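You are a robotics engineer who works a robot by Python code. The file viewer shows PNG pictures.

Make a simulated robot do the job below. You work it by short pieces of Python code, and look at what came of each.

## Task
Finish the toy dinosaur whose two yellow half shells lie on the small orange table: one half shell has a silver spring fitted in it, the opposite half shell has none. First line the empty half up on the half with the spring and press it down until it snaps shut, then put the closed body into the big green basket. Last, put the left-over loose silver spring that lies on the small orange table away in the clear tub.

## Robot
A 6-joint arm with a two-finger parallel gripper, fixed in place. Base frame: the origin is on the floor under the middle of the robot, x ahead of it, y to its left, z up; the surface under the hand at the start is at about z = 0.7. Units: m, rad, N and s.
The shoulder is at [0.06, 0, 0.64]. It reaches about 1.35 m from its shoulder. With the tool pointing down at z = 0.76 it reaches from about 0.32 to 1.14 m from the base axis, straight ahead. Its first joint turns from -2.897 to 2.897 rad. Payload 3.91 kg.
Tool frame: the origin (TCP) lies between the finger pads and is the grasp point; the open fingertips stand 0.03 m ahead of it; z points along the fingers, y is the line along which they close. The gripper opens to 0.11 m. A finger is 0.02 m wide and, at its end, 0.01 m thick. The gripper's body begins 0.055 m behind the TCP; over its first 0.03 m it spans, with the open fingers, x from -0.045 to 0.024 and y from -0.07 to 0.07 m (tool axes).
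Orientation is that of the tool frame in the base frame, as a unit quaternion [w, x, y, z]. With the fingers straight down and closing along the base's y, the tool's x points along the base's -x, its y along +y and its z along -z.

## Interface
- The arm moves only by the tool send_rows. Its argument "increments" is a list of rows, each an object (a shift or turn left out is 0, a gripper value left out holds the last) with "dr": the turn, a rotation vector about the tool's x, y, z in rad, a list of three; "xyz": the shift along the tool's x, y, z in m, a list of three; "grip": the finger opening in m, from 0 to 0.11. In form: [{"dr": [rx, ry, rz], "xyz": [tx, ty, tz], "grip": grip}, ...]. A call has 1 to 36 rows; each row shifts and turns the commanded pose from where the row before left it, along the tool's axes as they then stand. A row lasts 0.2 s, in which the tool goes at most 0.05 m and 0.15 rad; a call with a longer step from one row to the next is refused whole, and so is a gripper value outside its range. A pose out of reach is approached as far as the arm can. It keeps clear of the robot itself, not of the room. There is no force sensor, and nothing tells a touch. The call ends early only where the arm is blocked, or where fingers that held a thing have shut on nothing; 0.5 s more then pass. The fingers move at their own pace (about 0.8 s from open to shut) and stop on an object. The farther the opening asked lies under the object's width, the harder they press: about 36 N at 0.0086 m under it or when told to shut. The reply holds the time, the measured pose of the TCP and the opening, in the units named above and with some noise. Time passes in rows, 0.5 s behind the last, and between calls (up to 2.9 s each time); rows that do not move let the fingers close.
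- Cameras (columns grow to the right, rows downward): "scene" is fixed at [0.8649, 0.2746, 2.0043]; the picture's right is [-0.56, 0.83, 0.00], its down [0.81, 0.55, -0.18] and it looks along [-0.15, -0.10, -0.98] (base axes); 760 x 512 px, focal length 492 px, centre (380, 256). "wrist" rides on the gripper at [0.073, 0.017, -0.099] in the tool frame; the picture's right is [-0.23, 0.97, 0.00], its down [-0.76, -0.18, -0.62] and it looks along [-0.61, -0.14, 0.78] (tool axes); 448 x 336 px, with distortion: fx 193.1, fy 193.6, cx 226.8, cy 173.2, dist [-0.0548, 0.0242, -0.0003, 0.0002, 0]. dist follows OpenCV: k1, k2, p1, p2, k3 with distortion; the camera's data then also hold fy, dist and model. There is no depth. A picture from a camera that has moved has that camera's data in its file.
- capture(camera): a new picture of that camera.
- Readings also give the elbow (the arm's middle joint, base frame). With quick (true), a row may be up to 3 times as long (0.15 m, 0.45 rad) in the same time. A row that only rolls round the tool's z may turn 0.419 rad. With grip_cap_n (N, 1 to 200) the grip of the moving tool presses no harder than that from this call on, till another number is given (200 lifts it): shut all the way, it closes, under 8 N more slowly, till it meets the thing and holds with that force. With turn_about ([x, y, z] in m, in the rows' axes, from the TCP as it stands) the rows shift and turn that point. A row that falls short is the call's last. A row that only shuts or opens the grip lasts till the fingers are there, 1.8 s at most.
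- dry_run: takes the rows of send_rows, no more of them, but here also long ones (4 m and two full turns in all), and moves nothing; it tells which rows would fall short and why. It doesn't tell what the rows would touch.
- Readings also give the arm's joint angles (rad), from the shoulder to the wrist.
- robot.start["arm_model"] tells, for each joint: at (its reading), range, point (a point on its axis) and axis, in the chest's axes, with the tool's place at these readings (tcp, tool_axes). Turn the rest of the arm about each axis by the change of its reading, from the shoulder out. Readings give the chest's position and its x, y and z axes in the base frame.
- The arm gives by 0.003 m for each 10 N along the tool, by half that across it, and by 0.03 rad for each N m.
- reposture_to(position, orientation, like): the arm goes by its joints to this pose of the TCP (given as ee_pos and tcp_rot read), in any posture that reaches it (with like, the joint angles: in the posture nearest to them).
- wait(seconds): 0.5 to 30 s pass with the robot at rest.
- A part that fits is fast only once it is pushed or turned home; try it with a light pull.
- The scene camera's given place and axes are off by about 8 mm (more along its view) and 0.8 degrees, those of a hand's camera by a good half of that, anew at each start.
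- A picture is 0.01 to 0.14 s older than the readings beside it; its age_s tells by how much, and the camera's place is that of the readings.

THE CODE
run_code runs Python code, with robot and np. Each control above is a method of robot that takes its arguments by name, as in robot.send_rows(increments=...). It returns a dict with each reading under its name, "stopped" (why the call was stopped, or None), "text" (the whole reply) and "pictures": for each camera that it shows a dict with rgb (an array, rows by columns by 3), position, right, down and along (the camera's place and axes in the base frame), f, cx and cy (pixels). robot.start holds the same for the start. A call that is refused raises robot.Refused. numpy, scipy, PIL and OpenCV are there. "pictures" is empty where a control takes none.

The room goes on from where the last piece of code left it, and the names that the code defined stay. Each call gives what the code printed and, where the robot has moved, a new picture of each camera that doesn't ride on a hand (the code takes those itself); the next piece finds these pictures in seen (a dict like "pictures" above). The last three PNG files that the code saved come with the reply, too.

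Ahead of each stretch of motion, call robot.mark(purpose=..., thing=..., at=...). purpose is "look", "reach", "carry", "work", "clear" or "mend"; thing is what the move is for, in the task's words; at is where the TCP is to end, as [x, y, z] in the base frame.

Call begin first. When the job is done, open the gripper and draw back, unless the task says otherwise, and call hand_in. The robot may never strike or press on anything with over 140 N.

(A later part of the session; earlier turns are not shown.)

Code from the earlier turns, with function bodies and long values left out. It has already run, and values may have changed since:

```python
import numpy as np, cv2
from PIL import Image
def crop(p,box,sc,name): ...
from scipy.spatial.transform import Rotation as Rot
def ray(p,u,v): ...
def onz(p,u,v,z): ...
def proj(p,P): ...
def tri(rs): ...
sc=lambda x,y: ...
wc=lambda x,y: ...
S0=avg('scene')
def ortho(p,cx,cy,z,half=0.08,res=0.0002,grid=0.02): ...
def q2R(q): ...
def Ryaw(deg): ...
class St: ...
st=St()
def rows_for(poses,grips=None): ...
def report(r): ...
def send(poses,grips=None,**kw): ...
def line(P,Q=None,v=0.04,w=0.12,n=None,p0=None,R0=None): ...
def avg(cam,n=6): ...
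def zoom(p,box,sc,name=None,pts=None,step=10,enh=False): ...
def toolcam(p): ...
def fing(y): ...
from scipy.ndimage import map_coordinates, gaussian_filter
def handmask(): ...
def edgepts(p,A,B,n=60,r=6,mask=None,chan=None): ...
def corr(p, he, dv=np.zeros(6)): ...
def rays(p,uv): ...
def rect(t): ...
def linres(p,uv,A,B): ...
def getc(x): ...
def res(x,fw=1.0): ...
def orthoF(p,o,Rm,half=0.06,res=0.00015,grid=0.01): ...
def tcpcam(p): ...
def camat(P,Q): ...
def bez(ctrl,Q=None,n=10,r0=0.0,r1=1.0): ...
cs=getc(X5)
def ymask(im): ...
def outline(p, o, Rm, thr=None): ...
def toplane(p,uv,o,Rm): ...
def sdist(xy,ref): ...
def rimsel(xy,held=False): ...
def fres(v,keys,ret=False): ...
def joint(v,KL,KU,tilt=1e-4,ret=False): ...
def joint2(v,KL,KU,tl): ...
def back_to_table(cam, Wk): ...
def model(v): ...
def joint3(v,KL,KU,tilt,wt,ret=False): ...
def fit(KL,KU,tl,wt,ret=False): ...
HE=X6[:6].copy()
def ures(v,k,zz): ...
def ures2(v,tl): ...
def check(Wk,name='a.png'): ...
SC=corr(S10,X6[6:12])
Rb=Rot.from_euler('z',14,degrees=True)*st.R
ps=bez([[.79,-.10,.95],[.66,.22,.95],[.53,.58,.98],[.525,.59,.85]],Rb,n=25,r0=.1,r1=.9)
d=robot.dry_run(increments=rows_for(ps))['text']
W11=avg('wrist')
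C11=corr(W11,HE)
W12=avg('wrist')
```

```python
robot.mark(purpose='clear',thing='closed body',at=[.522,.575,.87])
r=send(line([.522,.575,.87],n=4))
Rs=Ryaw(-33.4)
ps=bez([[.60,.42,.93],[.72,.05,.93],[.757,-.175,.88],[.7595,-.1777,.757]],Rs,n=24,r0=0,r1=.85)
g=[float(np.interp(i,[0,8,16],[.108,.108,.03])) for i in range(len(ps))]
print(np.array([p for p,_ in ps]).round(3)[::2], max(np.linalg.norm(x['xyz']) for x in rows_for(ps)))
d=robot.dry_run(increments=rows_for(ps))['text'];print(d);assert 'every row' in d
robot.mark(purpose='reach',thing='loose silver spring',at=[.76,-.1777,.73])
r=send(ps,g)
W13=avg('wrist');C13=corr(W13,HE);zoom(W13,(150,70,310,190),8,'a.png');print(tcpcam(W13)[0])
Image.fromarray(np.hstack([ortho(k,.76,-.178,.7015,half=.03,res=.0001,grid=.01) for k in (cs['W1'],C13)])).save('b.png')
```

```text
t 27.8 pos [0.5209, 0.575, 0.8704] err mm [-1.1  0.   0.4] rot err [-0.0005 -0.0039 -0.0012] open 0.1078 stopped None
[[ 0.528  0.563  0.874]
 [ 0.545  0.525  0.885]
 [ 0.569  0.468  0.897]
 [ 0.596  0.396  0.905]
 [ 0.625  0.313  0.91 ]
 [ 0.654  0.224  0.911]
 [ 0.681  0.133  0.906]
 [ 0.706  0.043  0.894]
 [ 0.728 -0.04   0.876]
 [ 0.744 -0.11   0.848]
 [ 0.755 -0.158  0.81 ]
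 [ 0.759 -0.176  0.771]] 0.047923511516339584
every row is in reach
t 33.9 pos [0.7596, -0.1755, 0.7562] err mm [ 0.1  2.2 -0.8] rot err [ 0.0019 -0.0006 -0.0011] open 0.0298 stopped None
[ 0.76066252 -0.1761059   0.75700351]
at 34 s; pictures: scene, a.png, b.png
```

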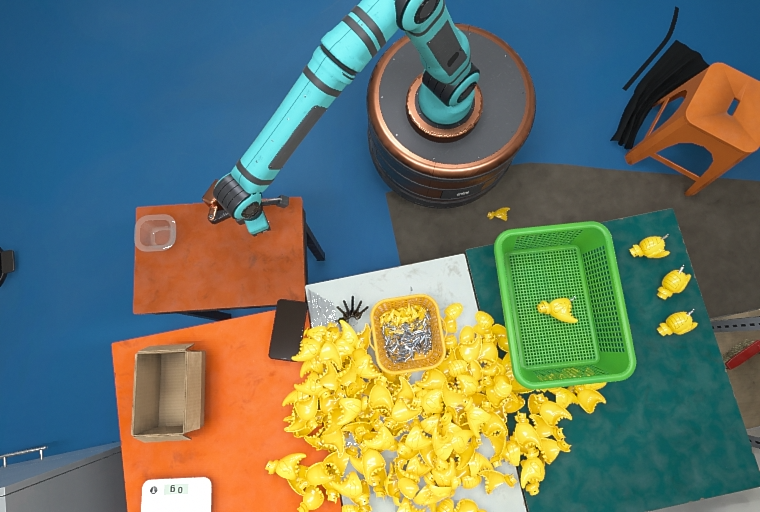

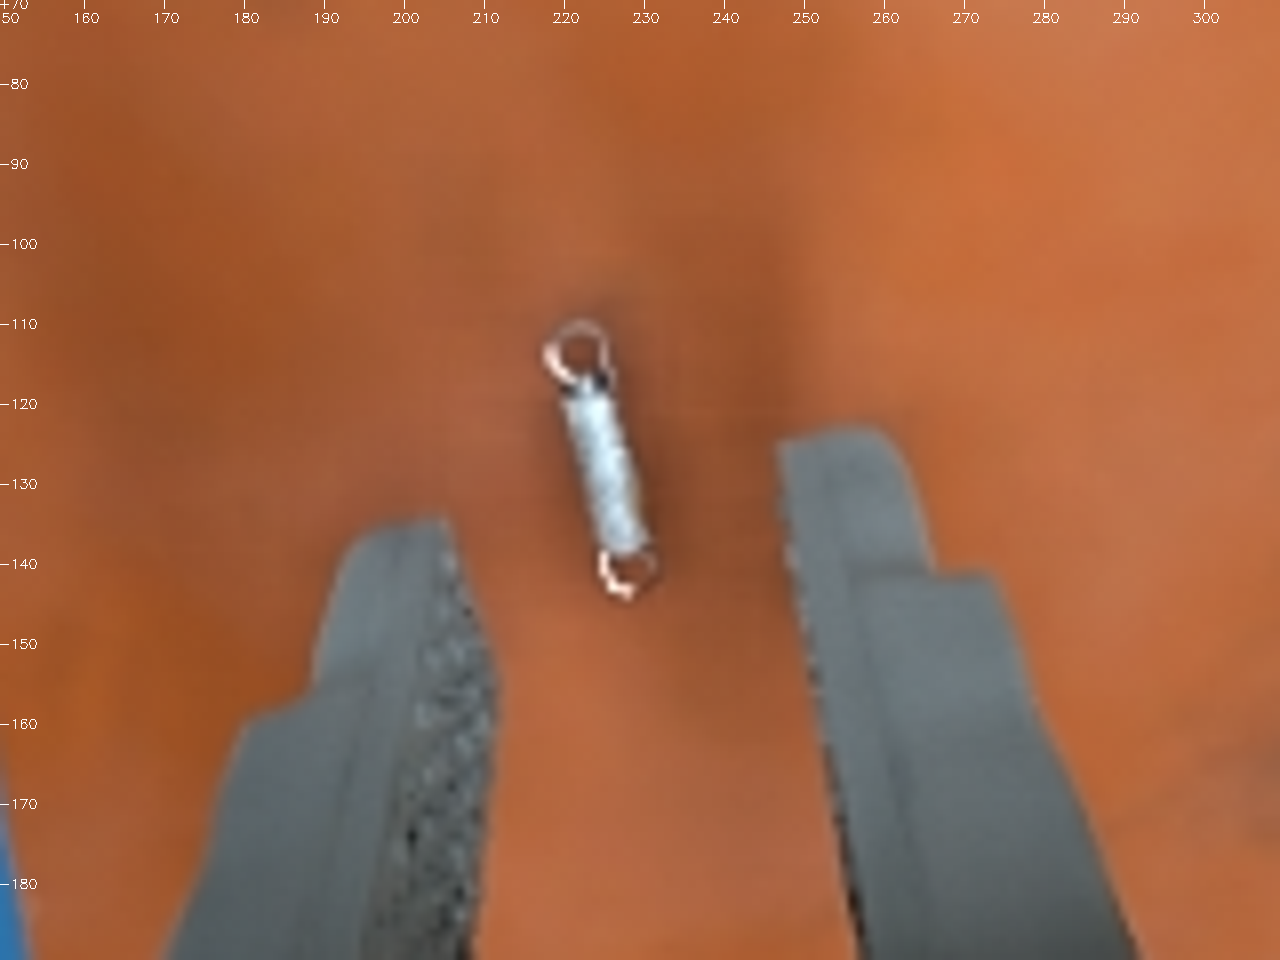

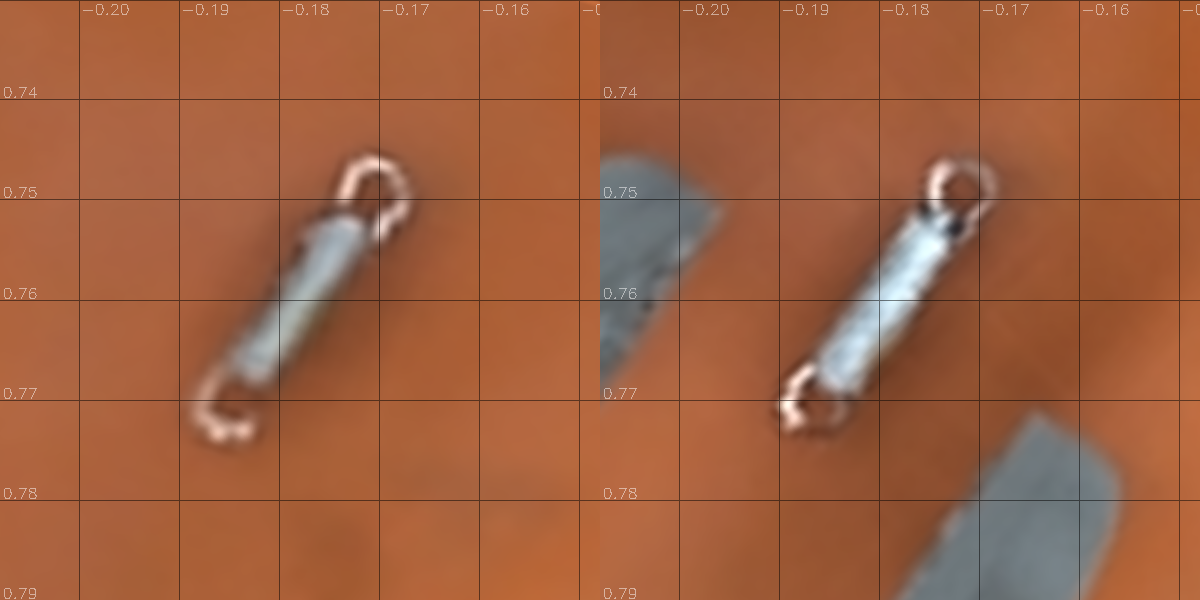

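```python
ps=line([.7592,-.1800,.7297],n=4);ps+=[ps[-1]]
r=send(ps,[.027,.023,.02,.02,0.0],grip_cap_n=14)
W14=avg('wrist');zoom(W14,(150,70,310,190),8,'a.png');print(tcpcam(W14)[0])
```

```text
t 36.6 pos [0.7573, -0.1774, 0.7291] err mm [-1.9  2.6 -0.6] rot err [-0.0038  0.0011  0.0008] open 0.0054 stopped None
[ 0.75836451 -0.17783315  0.7308851 ]
at 37 s; pictures: scene, a.png
```

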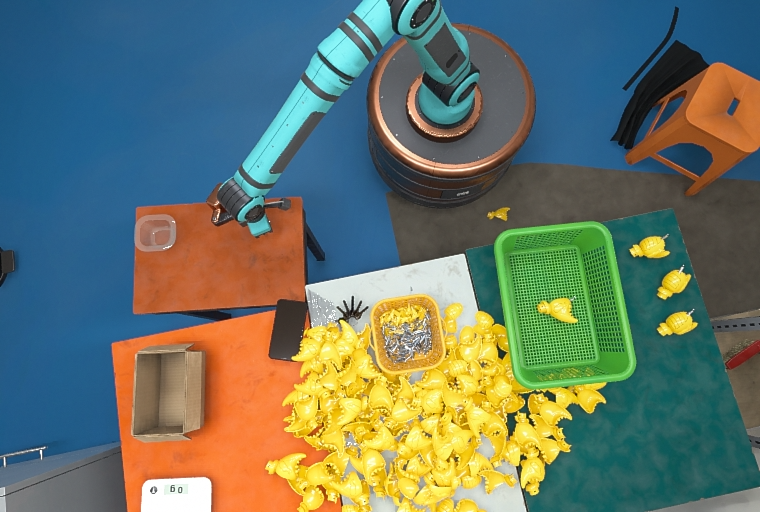

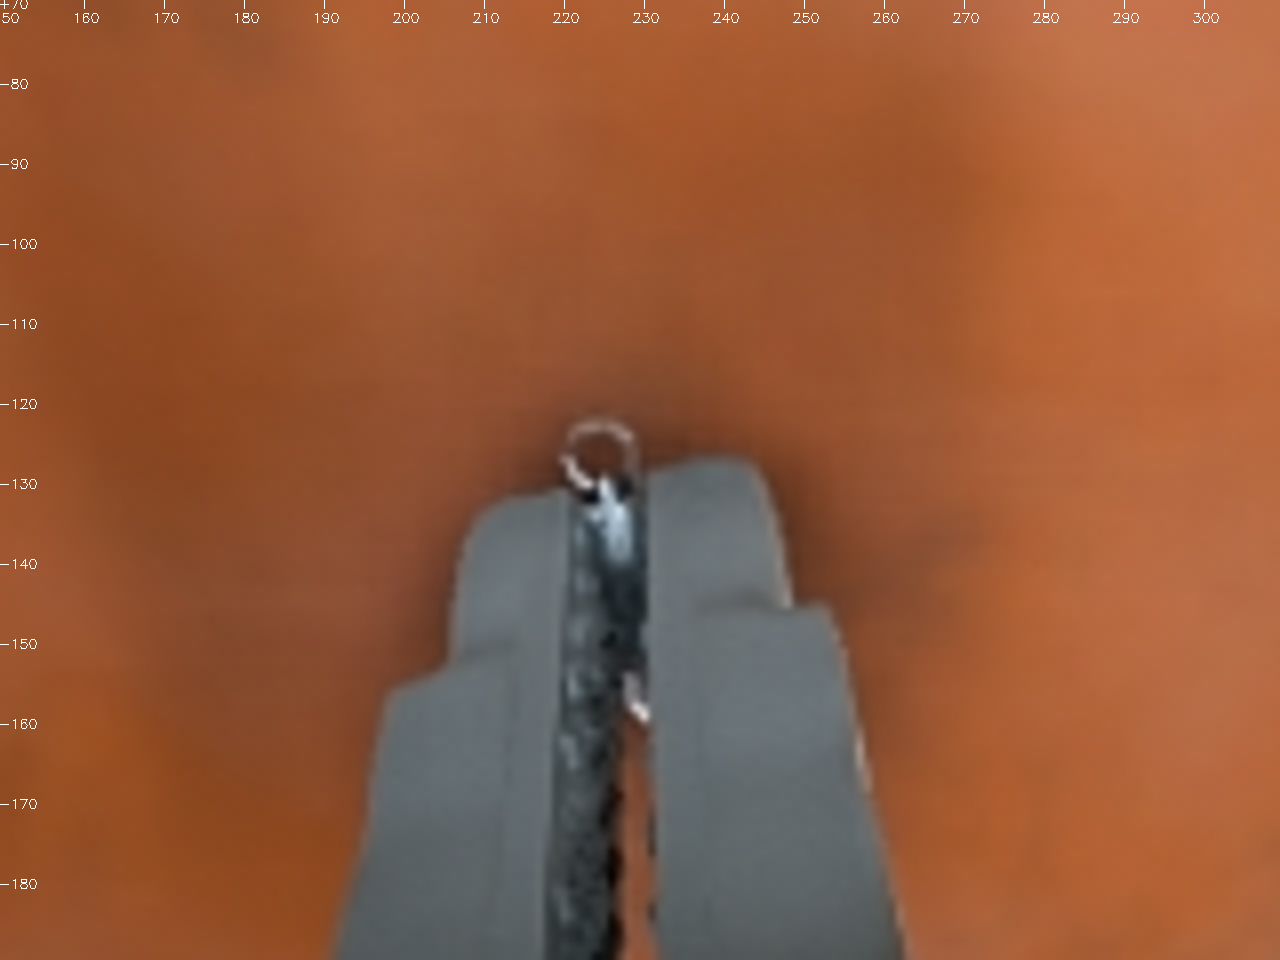

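```python
robot.mark(purpose='carry',thing='loose silver spring',at=[.943,-.390,.738])
ps=bez([[.762,-.183,.84],[.92,-.365,.87],[.943,-.391,.80]],Ryaw(-50),n=12,r0=.1,r1=.9)
print(np.array([p for p,_ in ps]).round(3), max(np.linalg.norm(x['xyz']) for x in rows_for(ps)))
d=robot.dry_run(increments=rows_for(ps+[(np.array([.943,-.391,.738]),Ryaw(-50))]))['text'];print(d);assert 'every row' in d
r=send(ps)
W15=avg('wrist');C15=corr(W15,HE);zoom(W15,(110,30,350,220),5,'a.png',step=20);print(tcpcam(W15)[0])
Image.fromarray(np.hstack([ortho(C15,.943,-.39,z,half=.07,res=.0002,grid=.02) for z in (.70,.748)])).save('b.png')
```

```text
[[ 0.76  -0.181  0.743]
 [ 0.765 -0.187  0.763]
 [ 0.776 -0.2    0.785]
 [ 0.794 -0.22   0.805]
 [ 0.815 -0.244  0.82 ]
 [ 0.839 -0.272  0.831]
 [ 0.864 -0.3    0.837]
 [ 0.888 -0.328  0.837]
 [ 0.909 -0.352  0.833]
 [ 0.927 -0.372  0.823]
 [ 0.938 -0.385  0.811]
 [ 0.943 -0.391  0.8  ]] 0.038005182139825074
every row is in reach
t 39.5 pos [0.9424, -0.3896, 0.7998] err mm [-0.6  1.4 -0.2] rot err [-0.0054  0.0025 -0.0028] open 0.0055 stopped None
[ 0.94280567 -0.38994781  0.79903274]
at 40 s; pictures: scene, a.png, b.png
```

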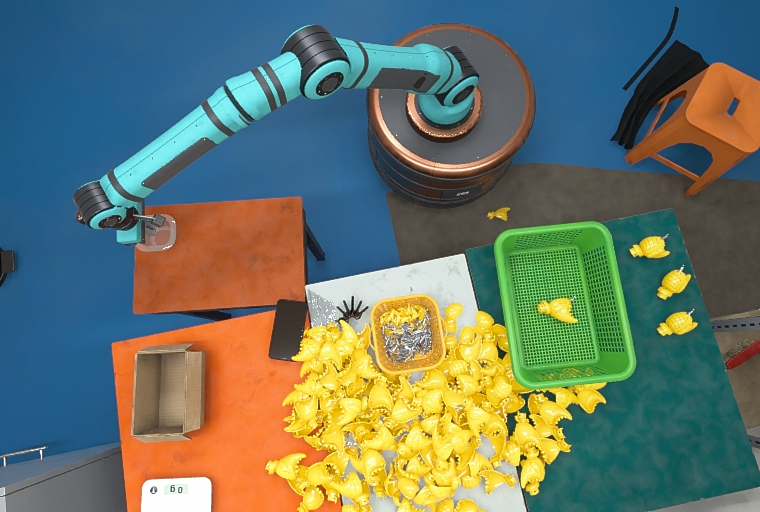

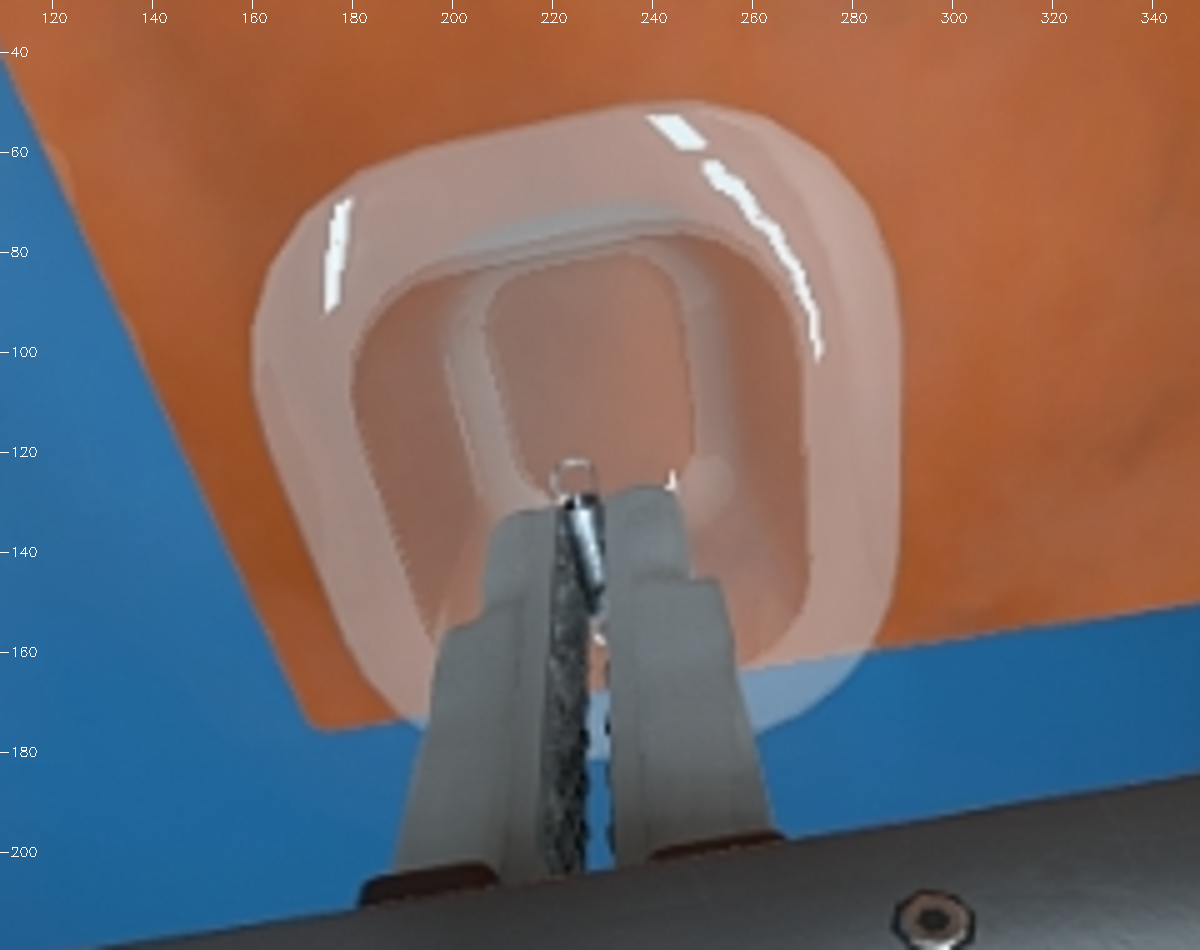

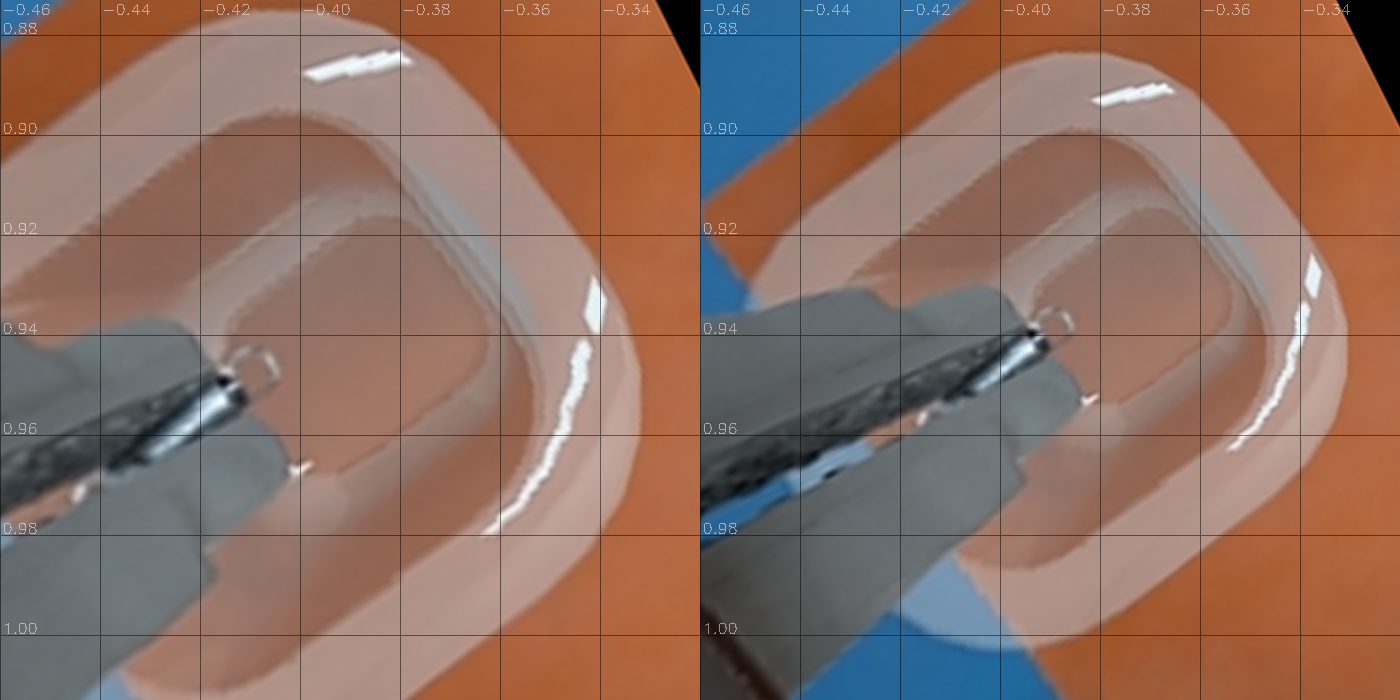

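```python
r=send(line([.9425,-.391,.738],n=5))
robot.mark(purpose='clear',thing='loose silver spring',at=[.935,-.385,.87])
r=send([(st.p,st.R)],[.017])
W16=avg('wrist');zoom(W16,(150,70,310,190),8,'a.png',step=20)
```

```text
t 41.0 pos [0.9406, -0.3913, 0.7362] err mm [-1.9 -0.3 -1.8] rot err [-0.0054  0.0025 -0.0028] open 0.0055 stopped None
t 41.6 pos [0.9403, -0.392, 0.7374] err mm [-2.2 -1.  -0.6] rot err [ 0.0028 -0.0035 -0.001 ] open 0.0175 stopped None
at 42 s; pictures: scene, a.png
```

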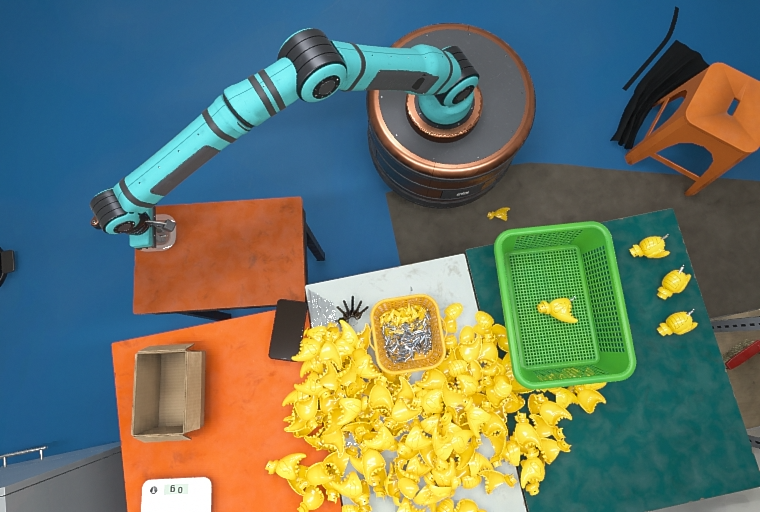

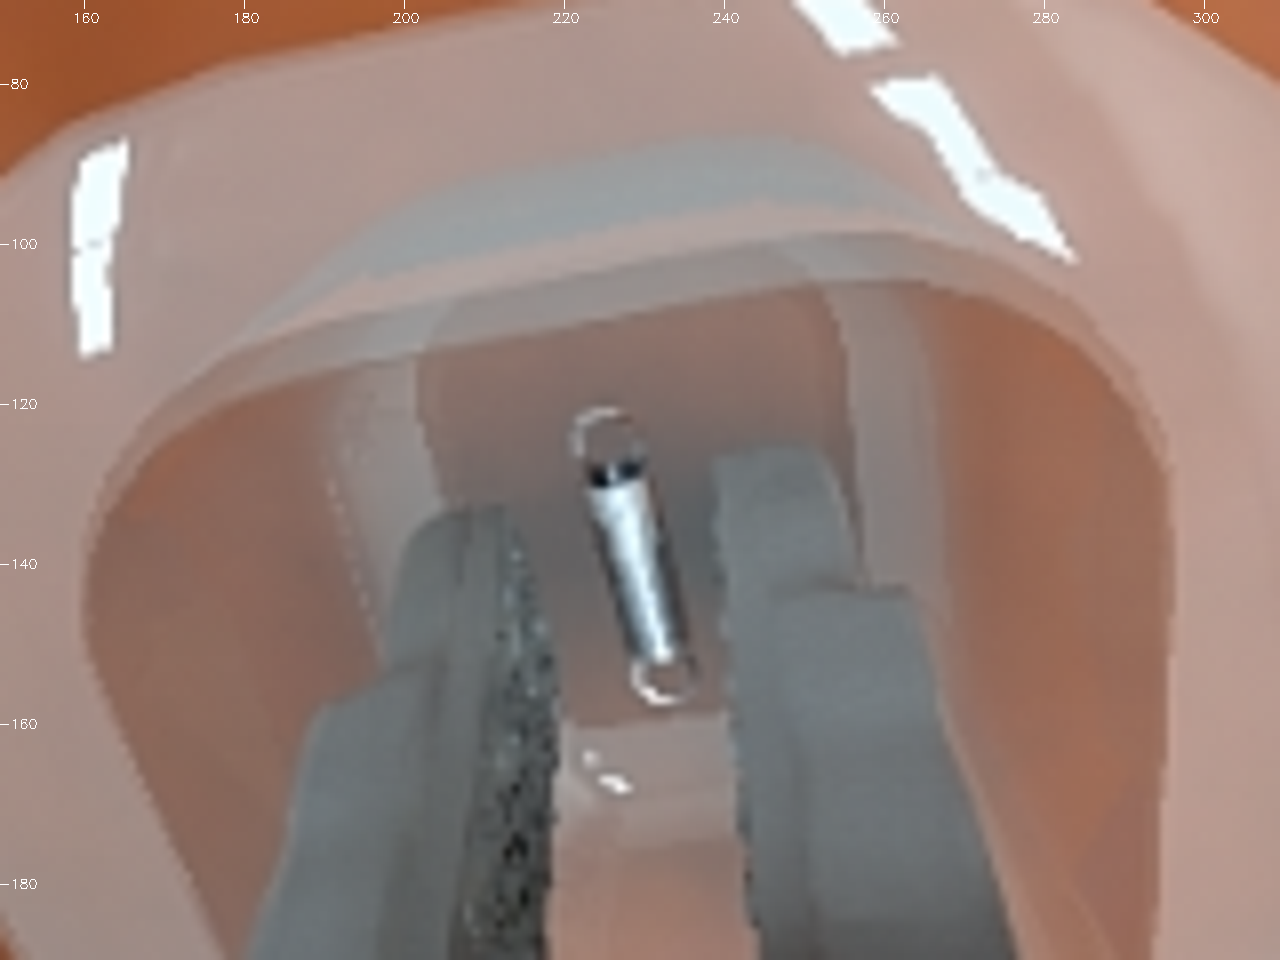

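```python
robot.mark(purpose='clear',thing='loose silver spring',at=[.915,-.365,.92])
ps=bez([[.9425,-.391,.83],[.9425,-.391,.86],[.915,-.365,.92]],n=7)
g=[None if p[2]<.83 else (.06 if p[2]<.86 else .11) for p,_ in ps]
print(np.array([p for p,_ in ps]).round(3),g)
r=send(ps,g,grip_cap_n=200)
W17=avg('wrist');zoom(W17,(100,20,360,200),5,'a.png',step=20)
S17=avg('scene');zoom(S17,(520,280,600,340),14,'b.png',step=20)
d=np.abs(S17['rgb']-S0['rgb']).max(2);Image.fromarray(np.clip(d*3,0,255).astype('uint8')).resize((1520,1024)).save('c.png')
```

```text
[[ 0.942 -0.391  0.753]
 [ 0.942 -0.391  0.781]
 [ 0.941 -0.39   0.815]
 [ 0.938 -0.386  0.85 ]
 [ 0.93  -0.379  0.883]
 [ 0.921 -0.371  0.907]
 [ 0.915 -0.365  0.92 ]] [None, None, None, 0.06, 0.11, 0.11, 0.11]
t 44.2 pos [0.914, -0.3636, 0.9177] err mm [-1.   1.4 -2.3] rot err [ 0.0028 -0.0035 -0.001 ] open 0.11 stopped None
at 44 s; pictures: scene, a.png, b.png, c.png
```

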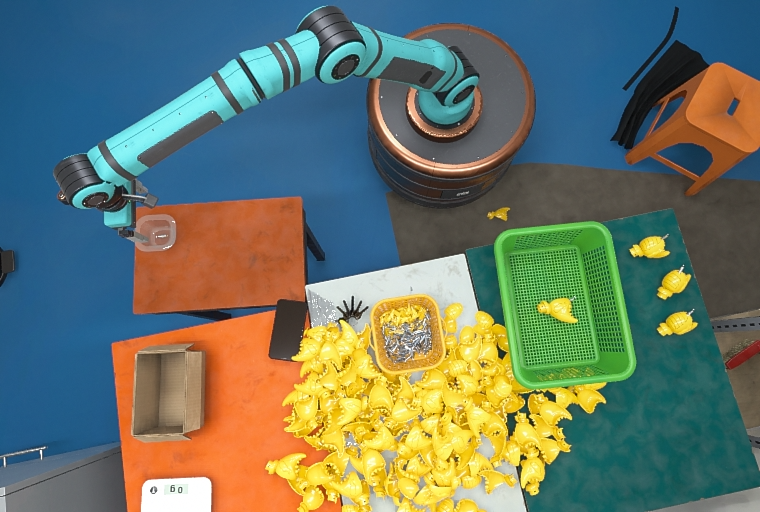

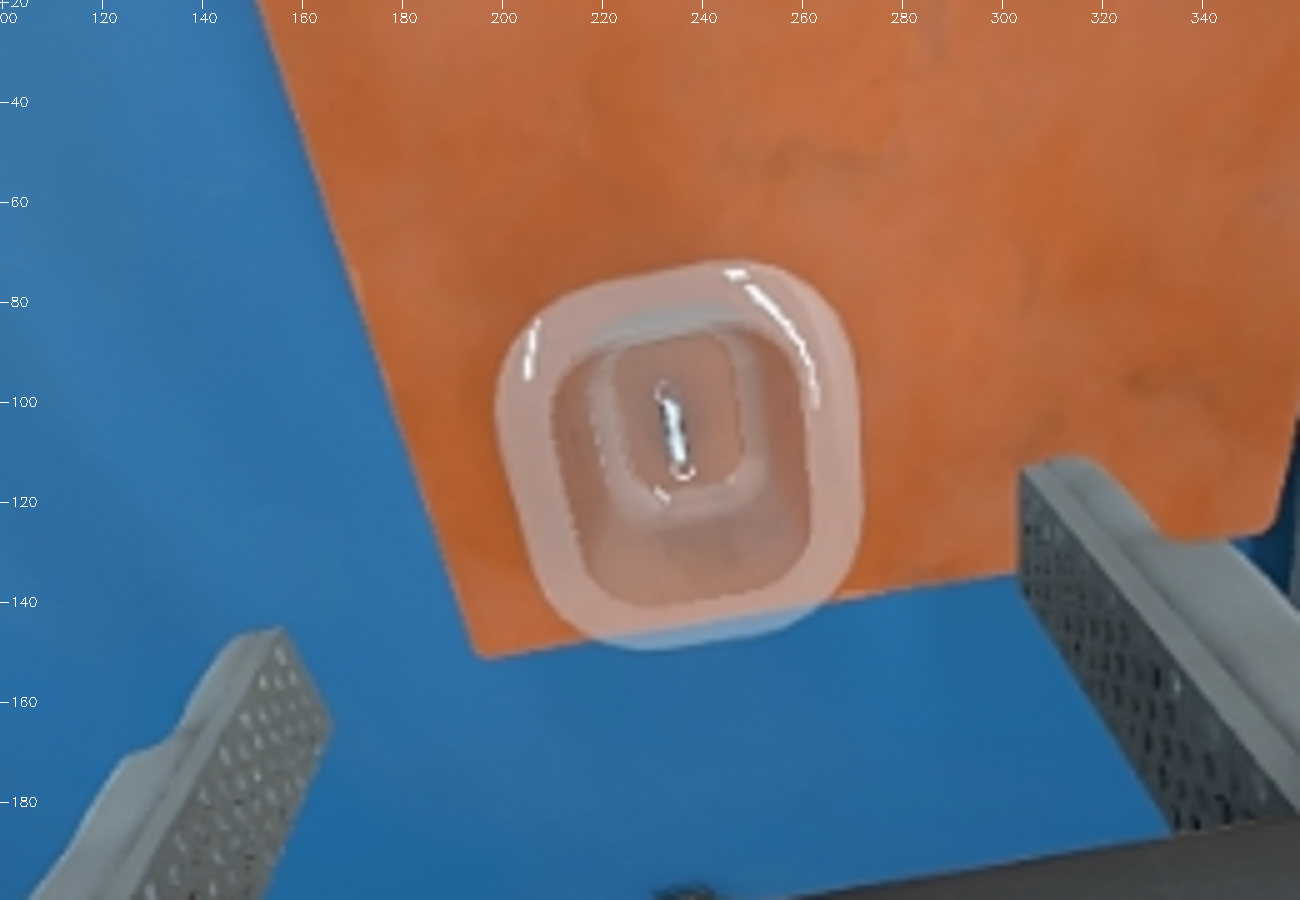

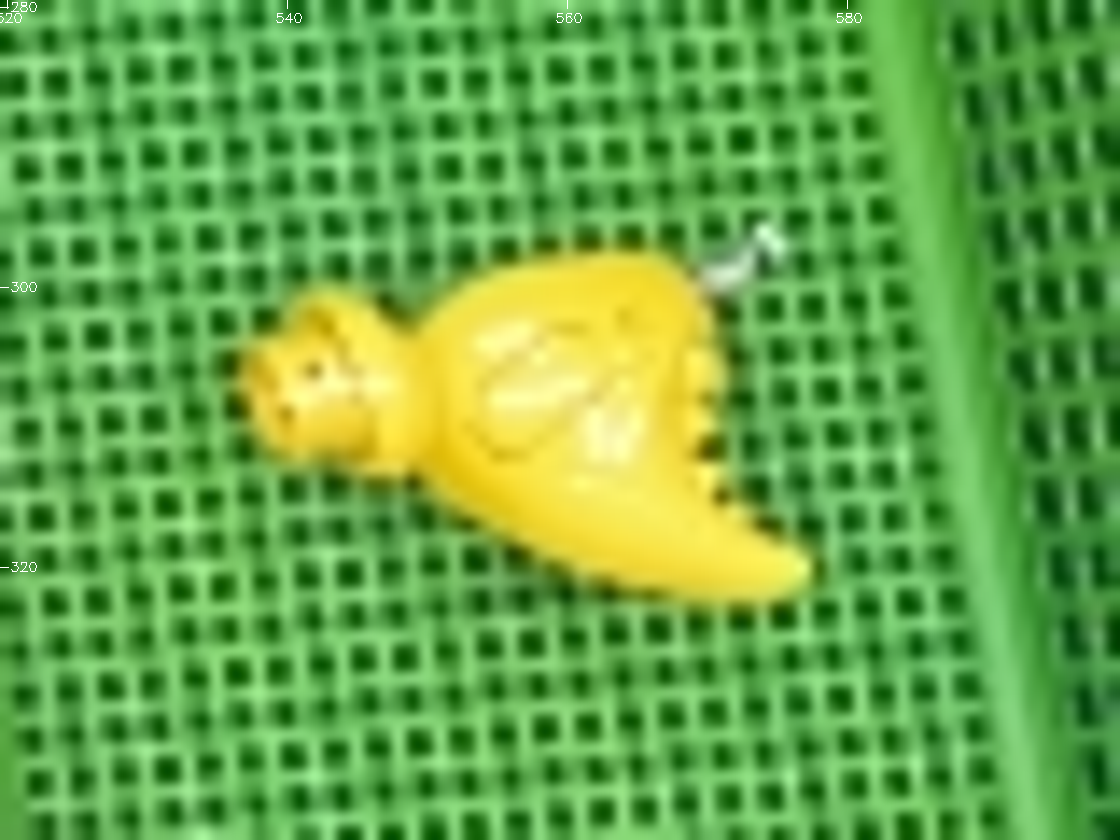

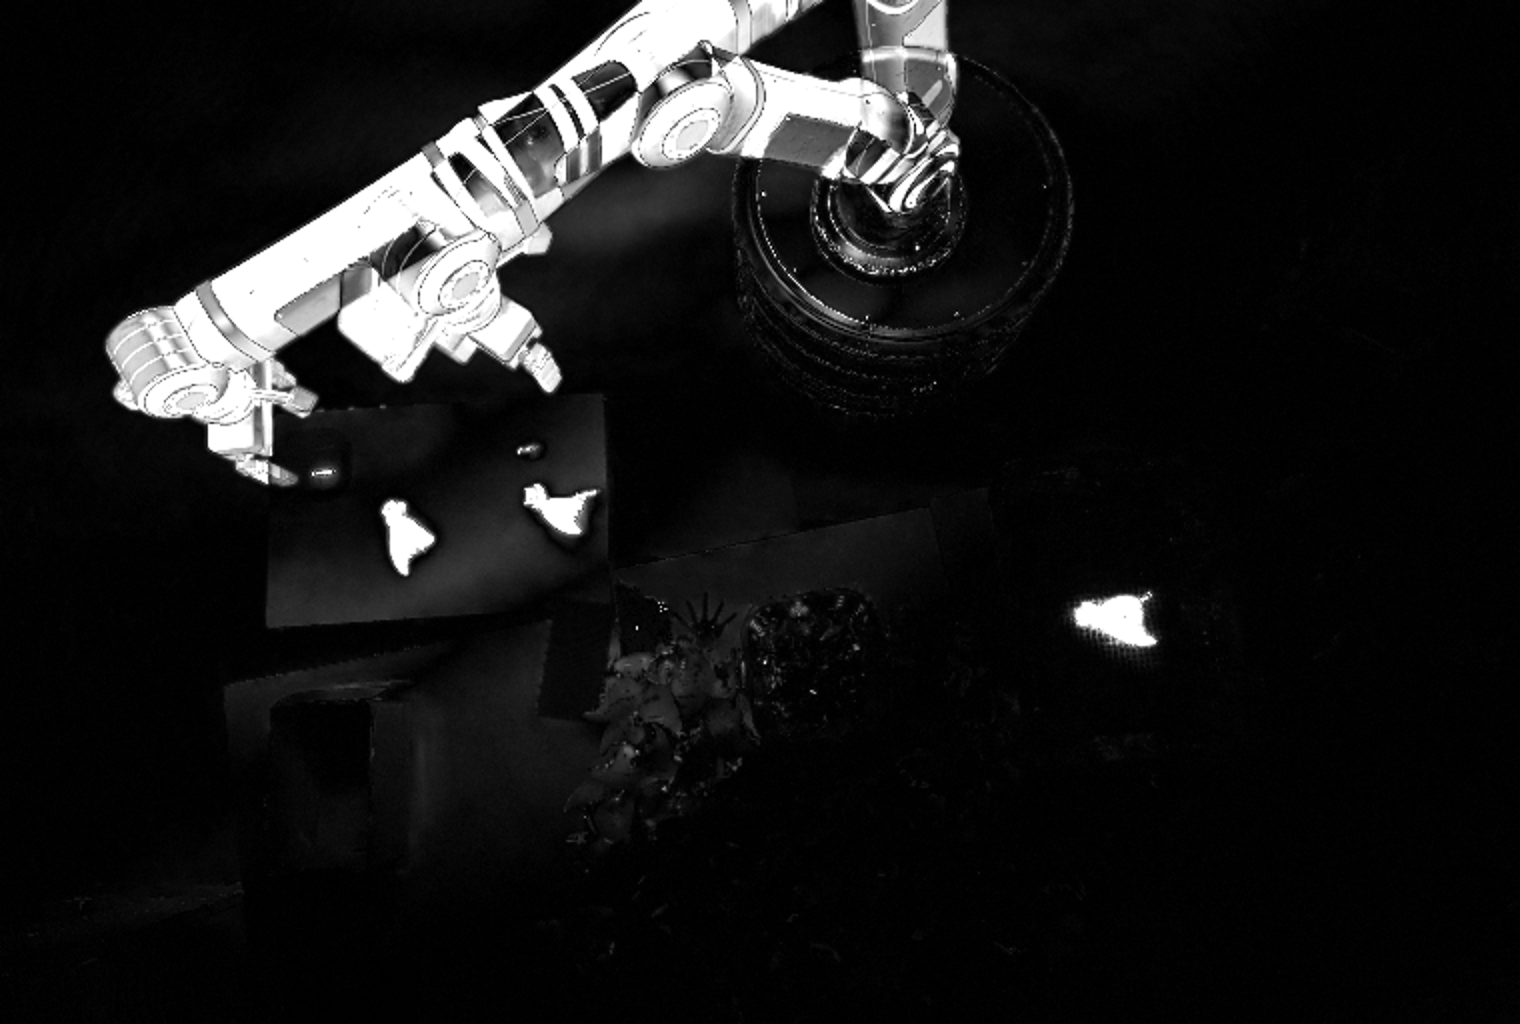

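Request:
hand_in()

```text
Handed in.
```

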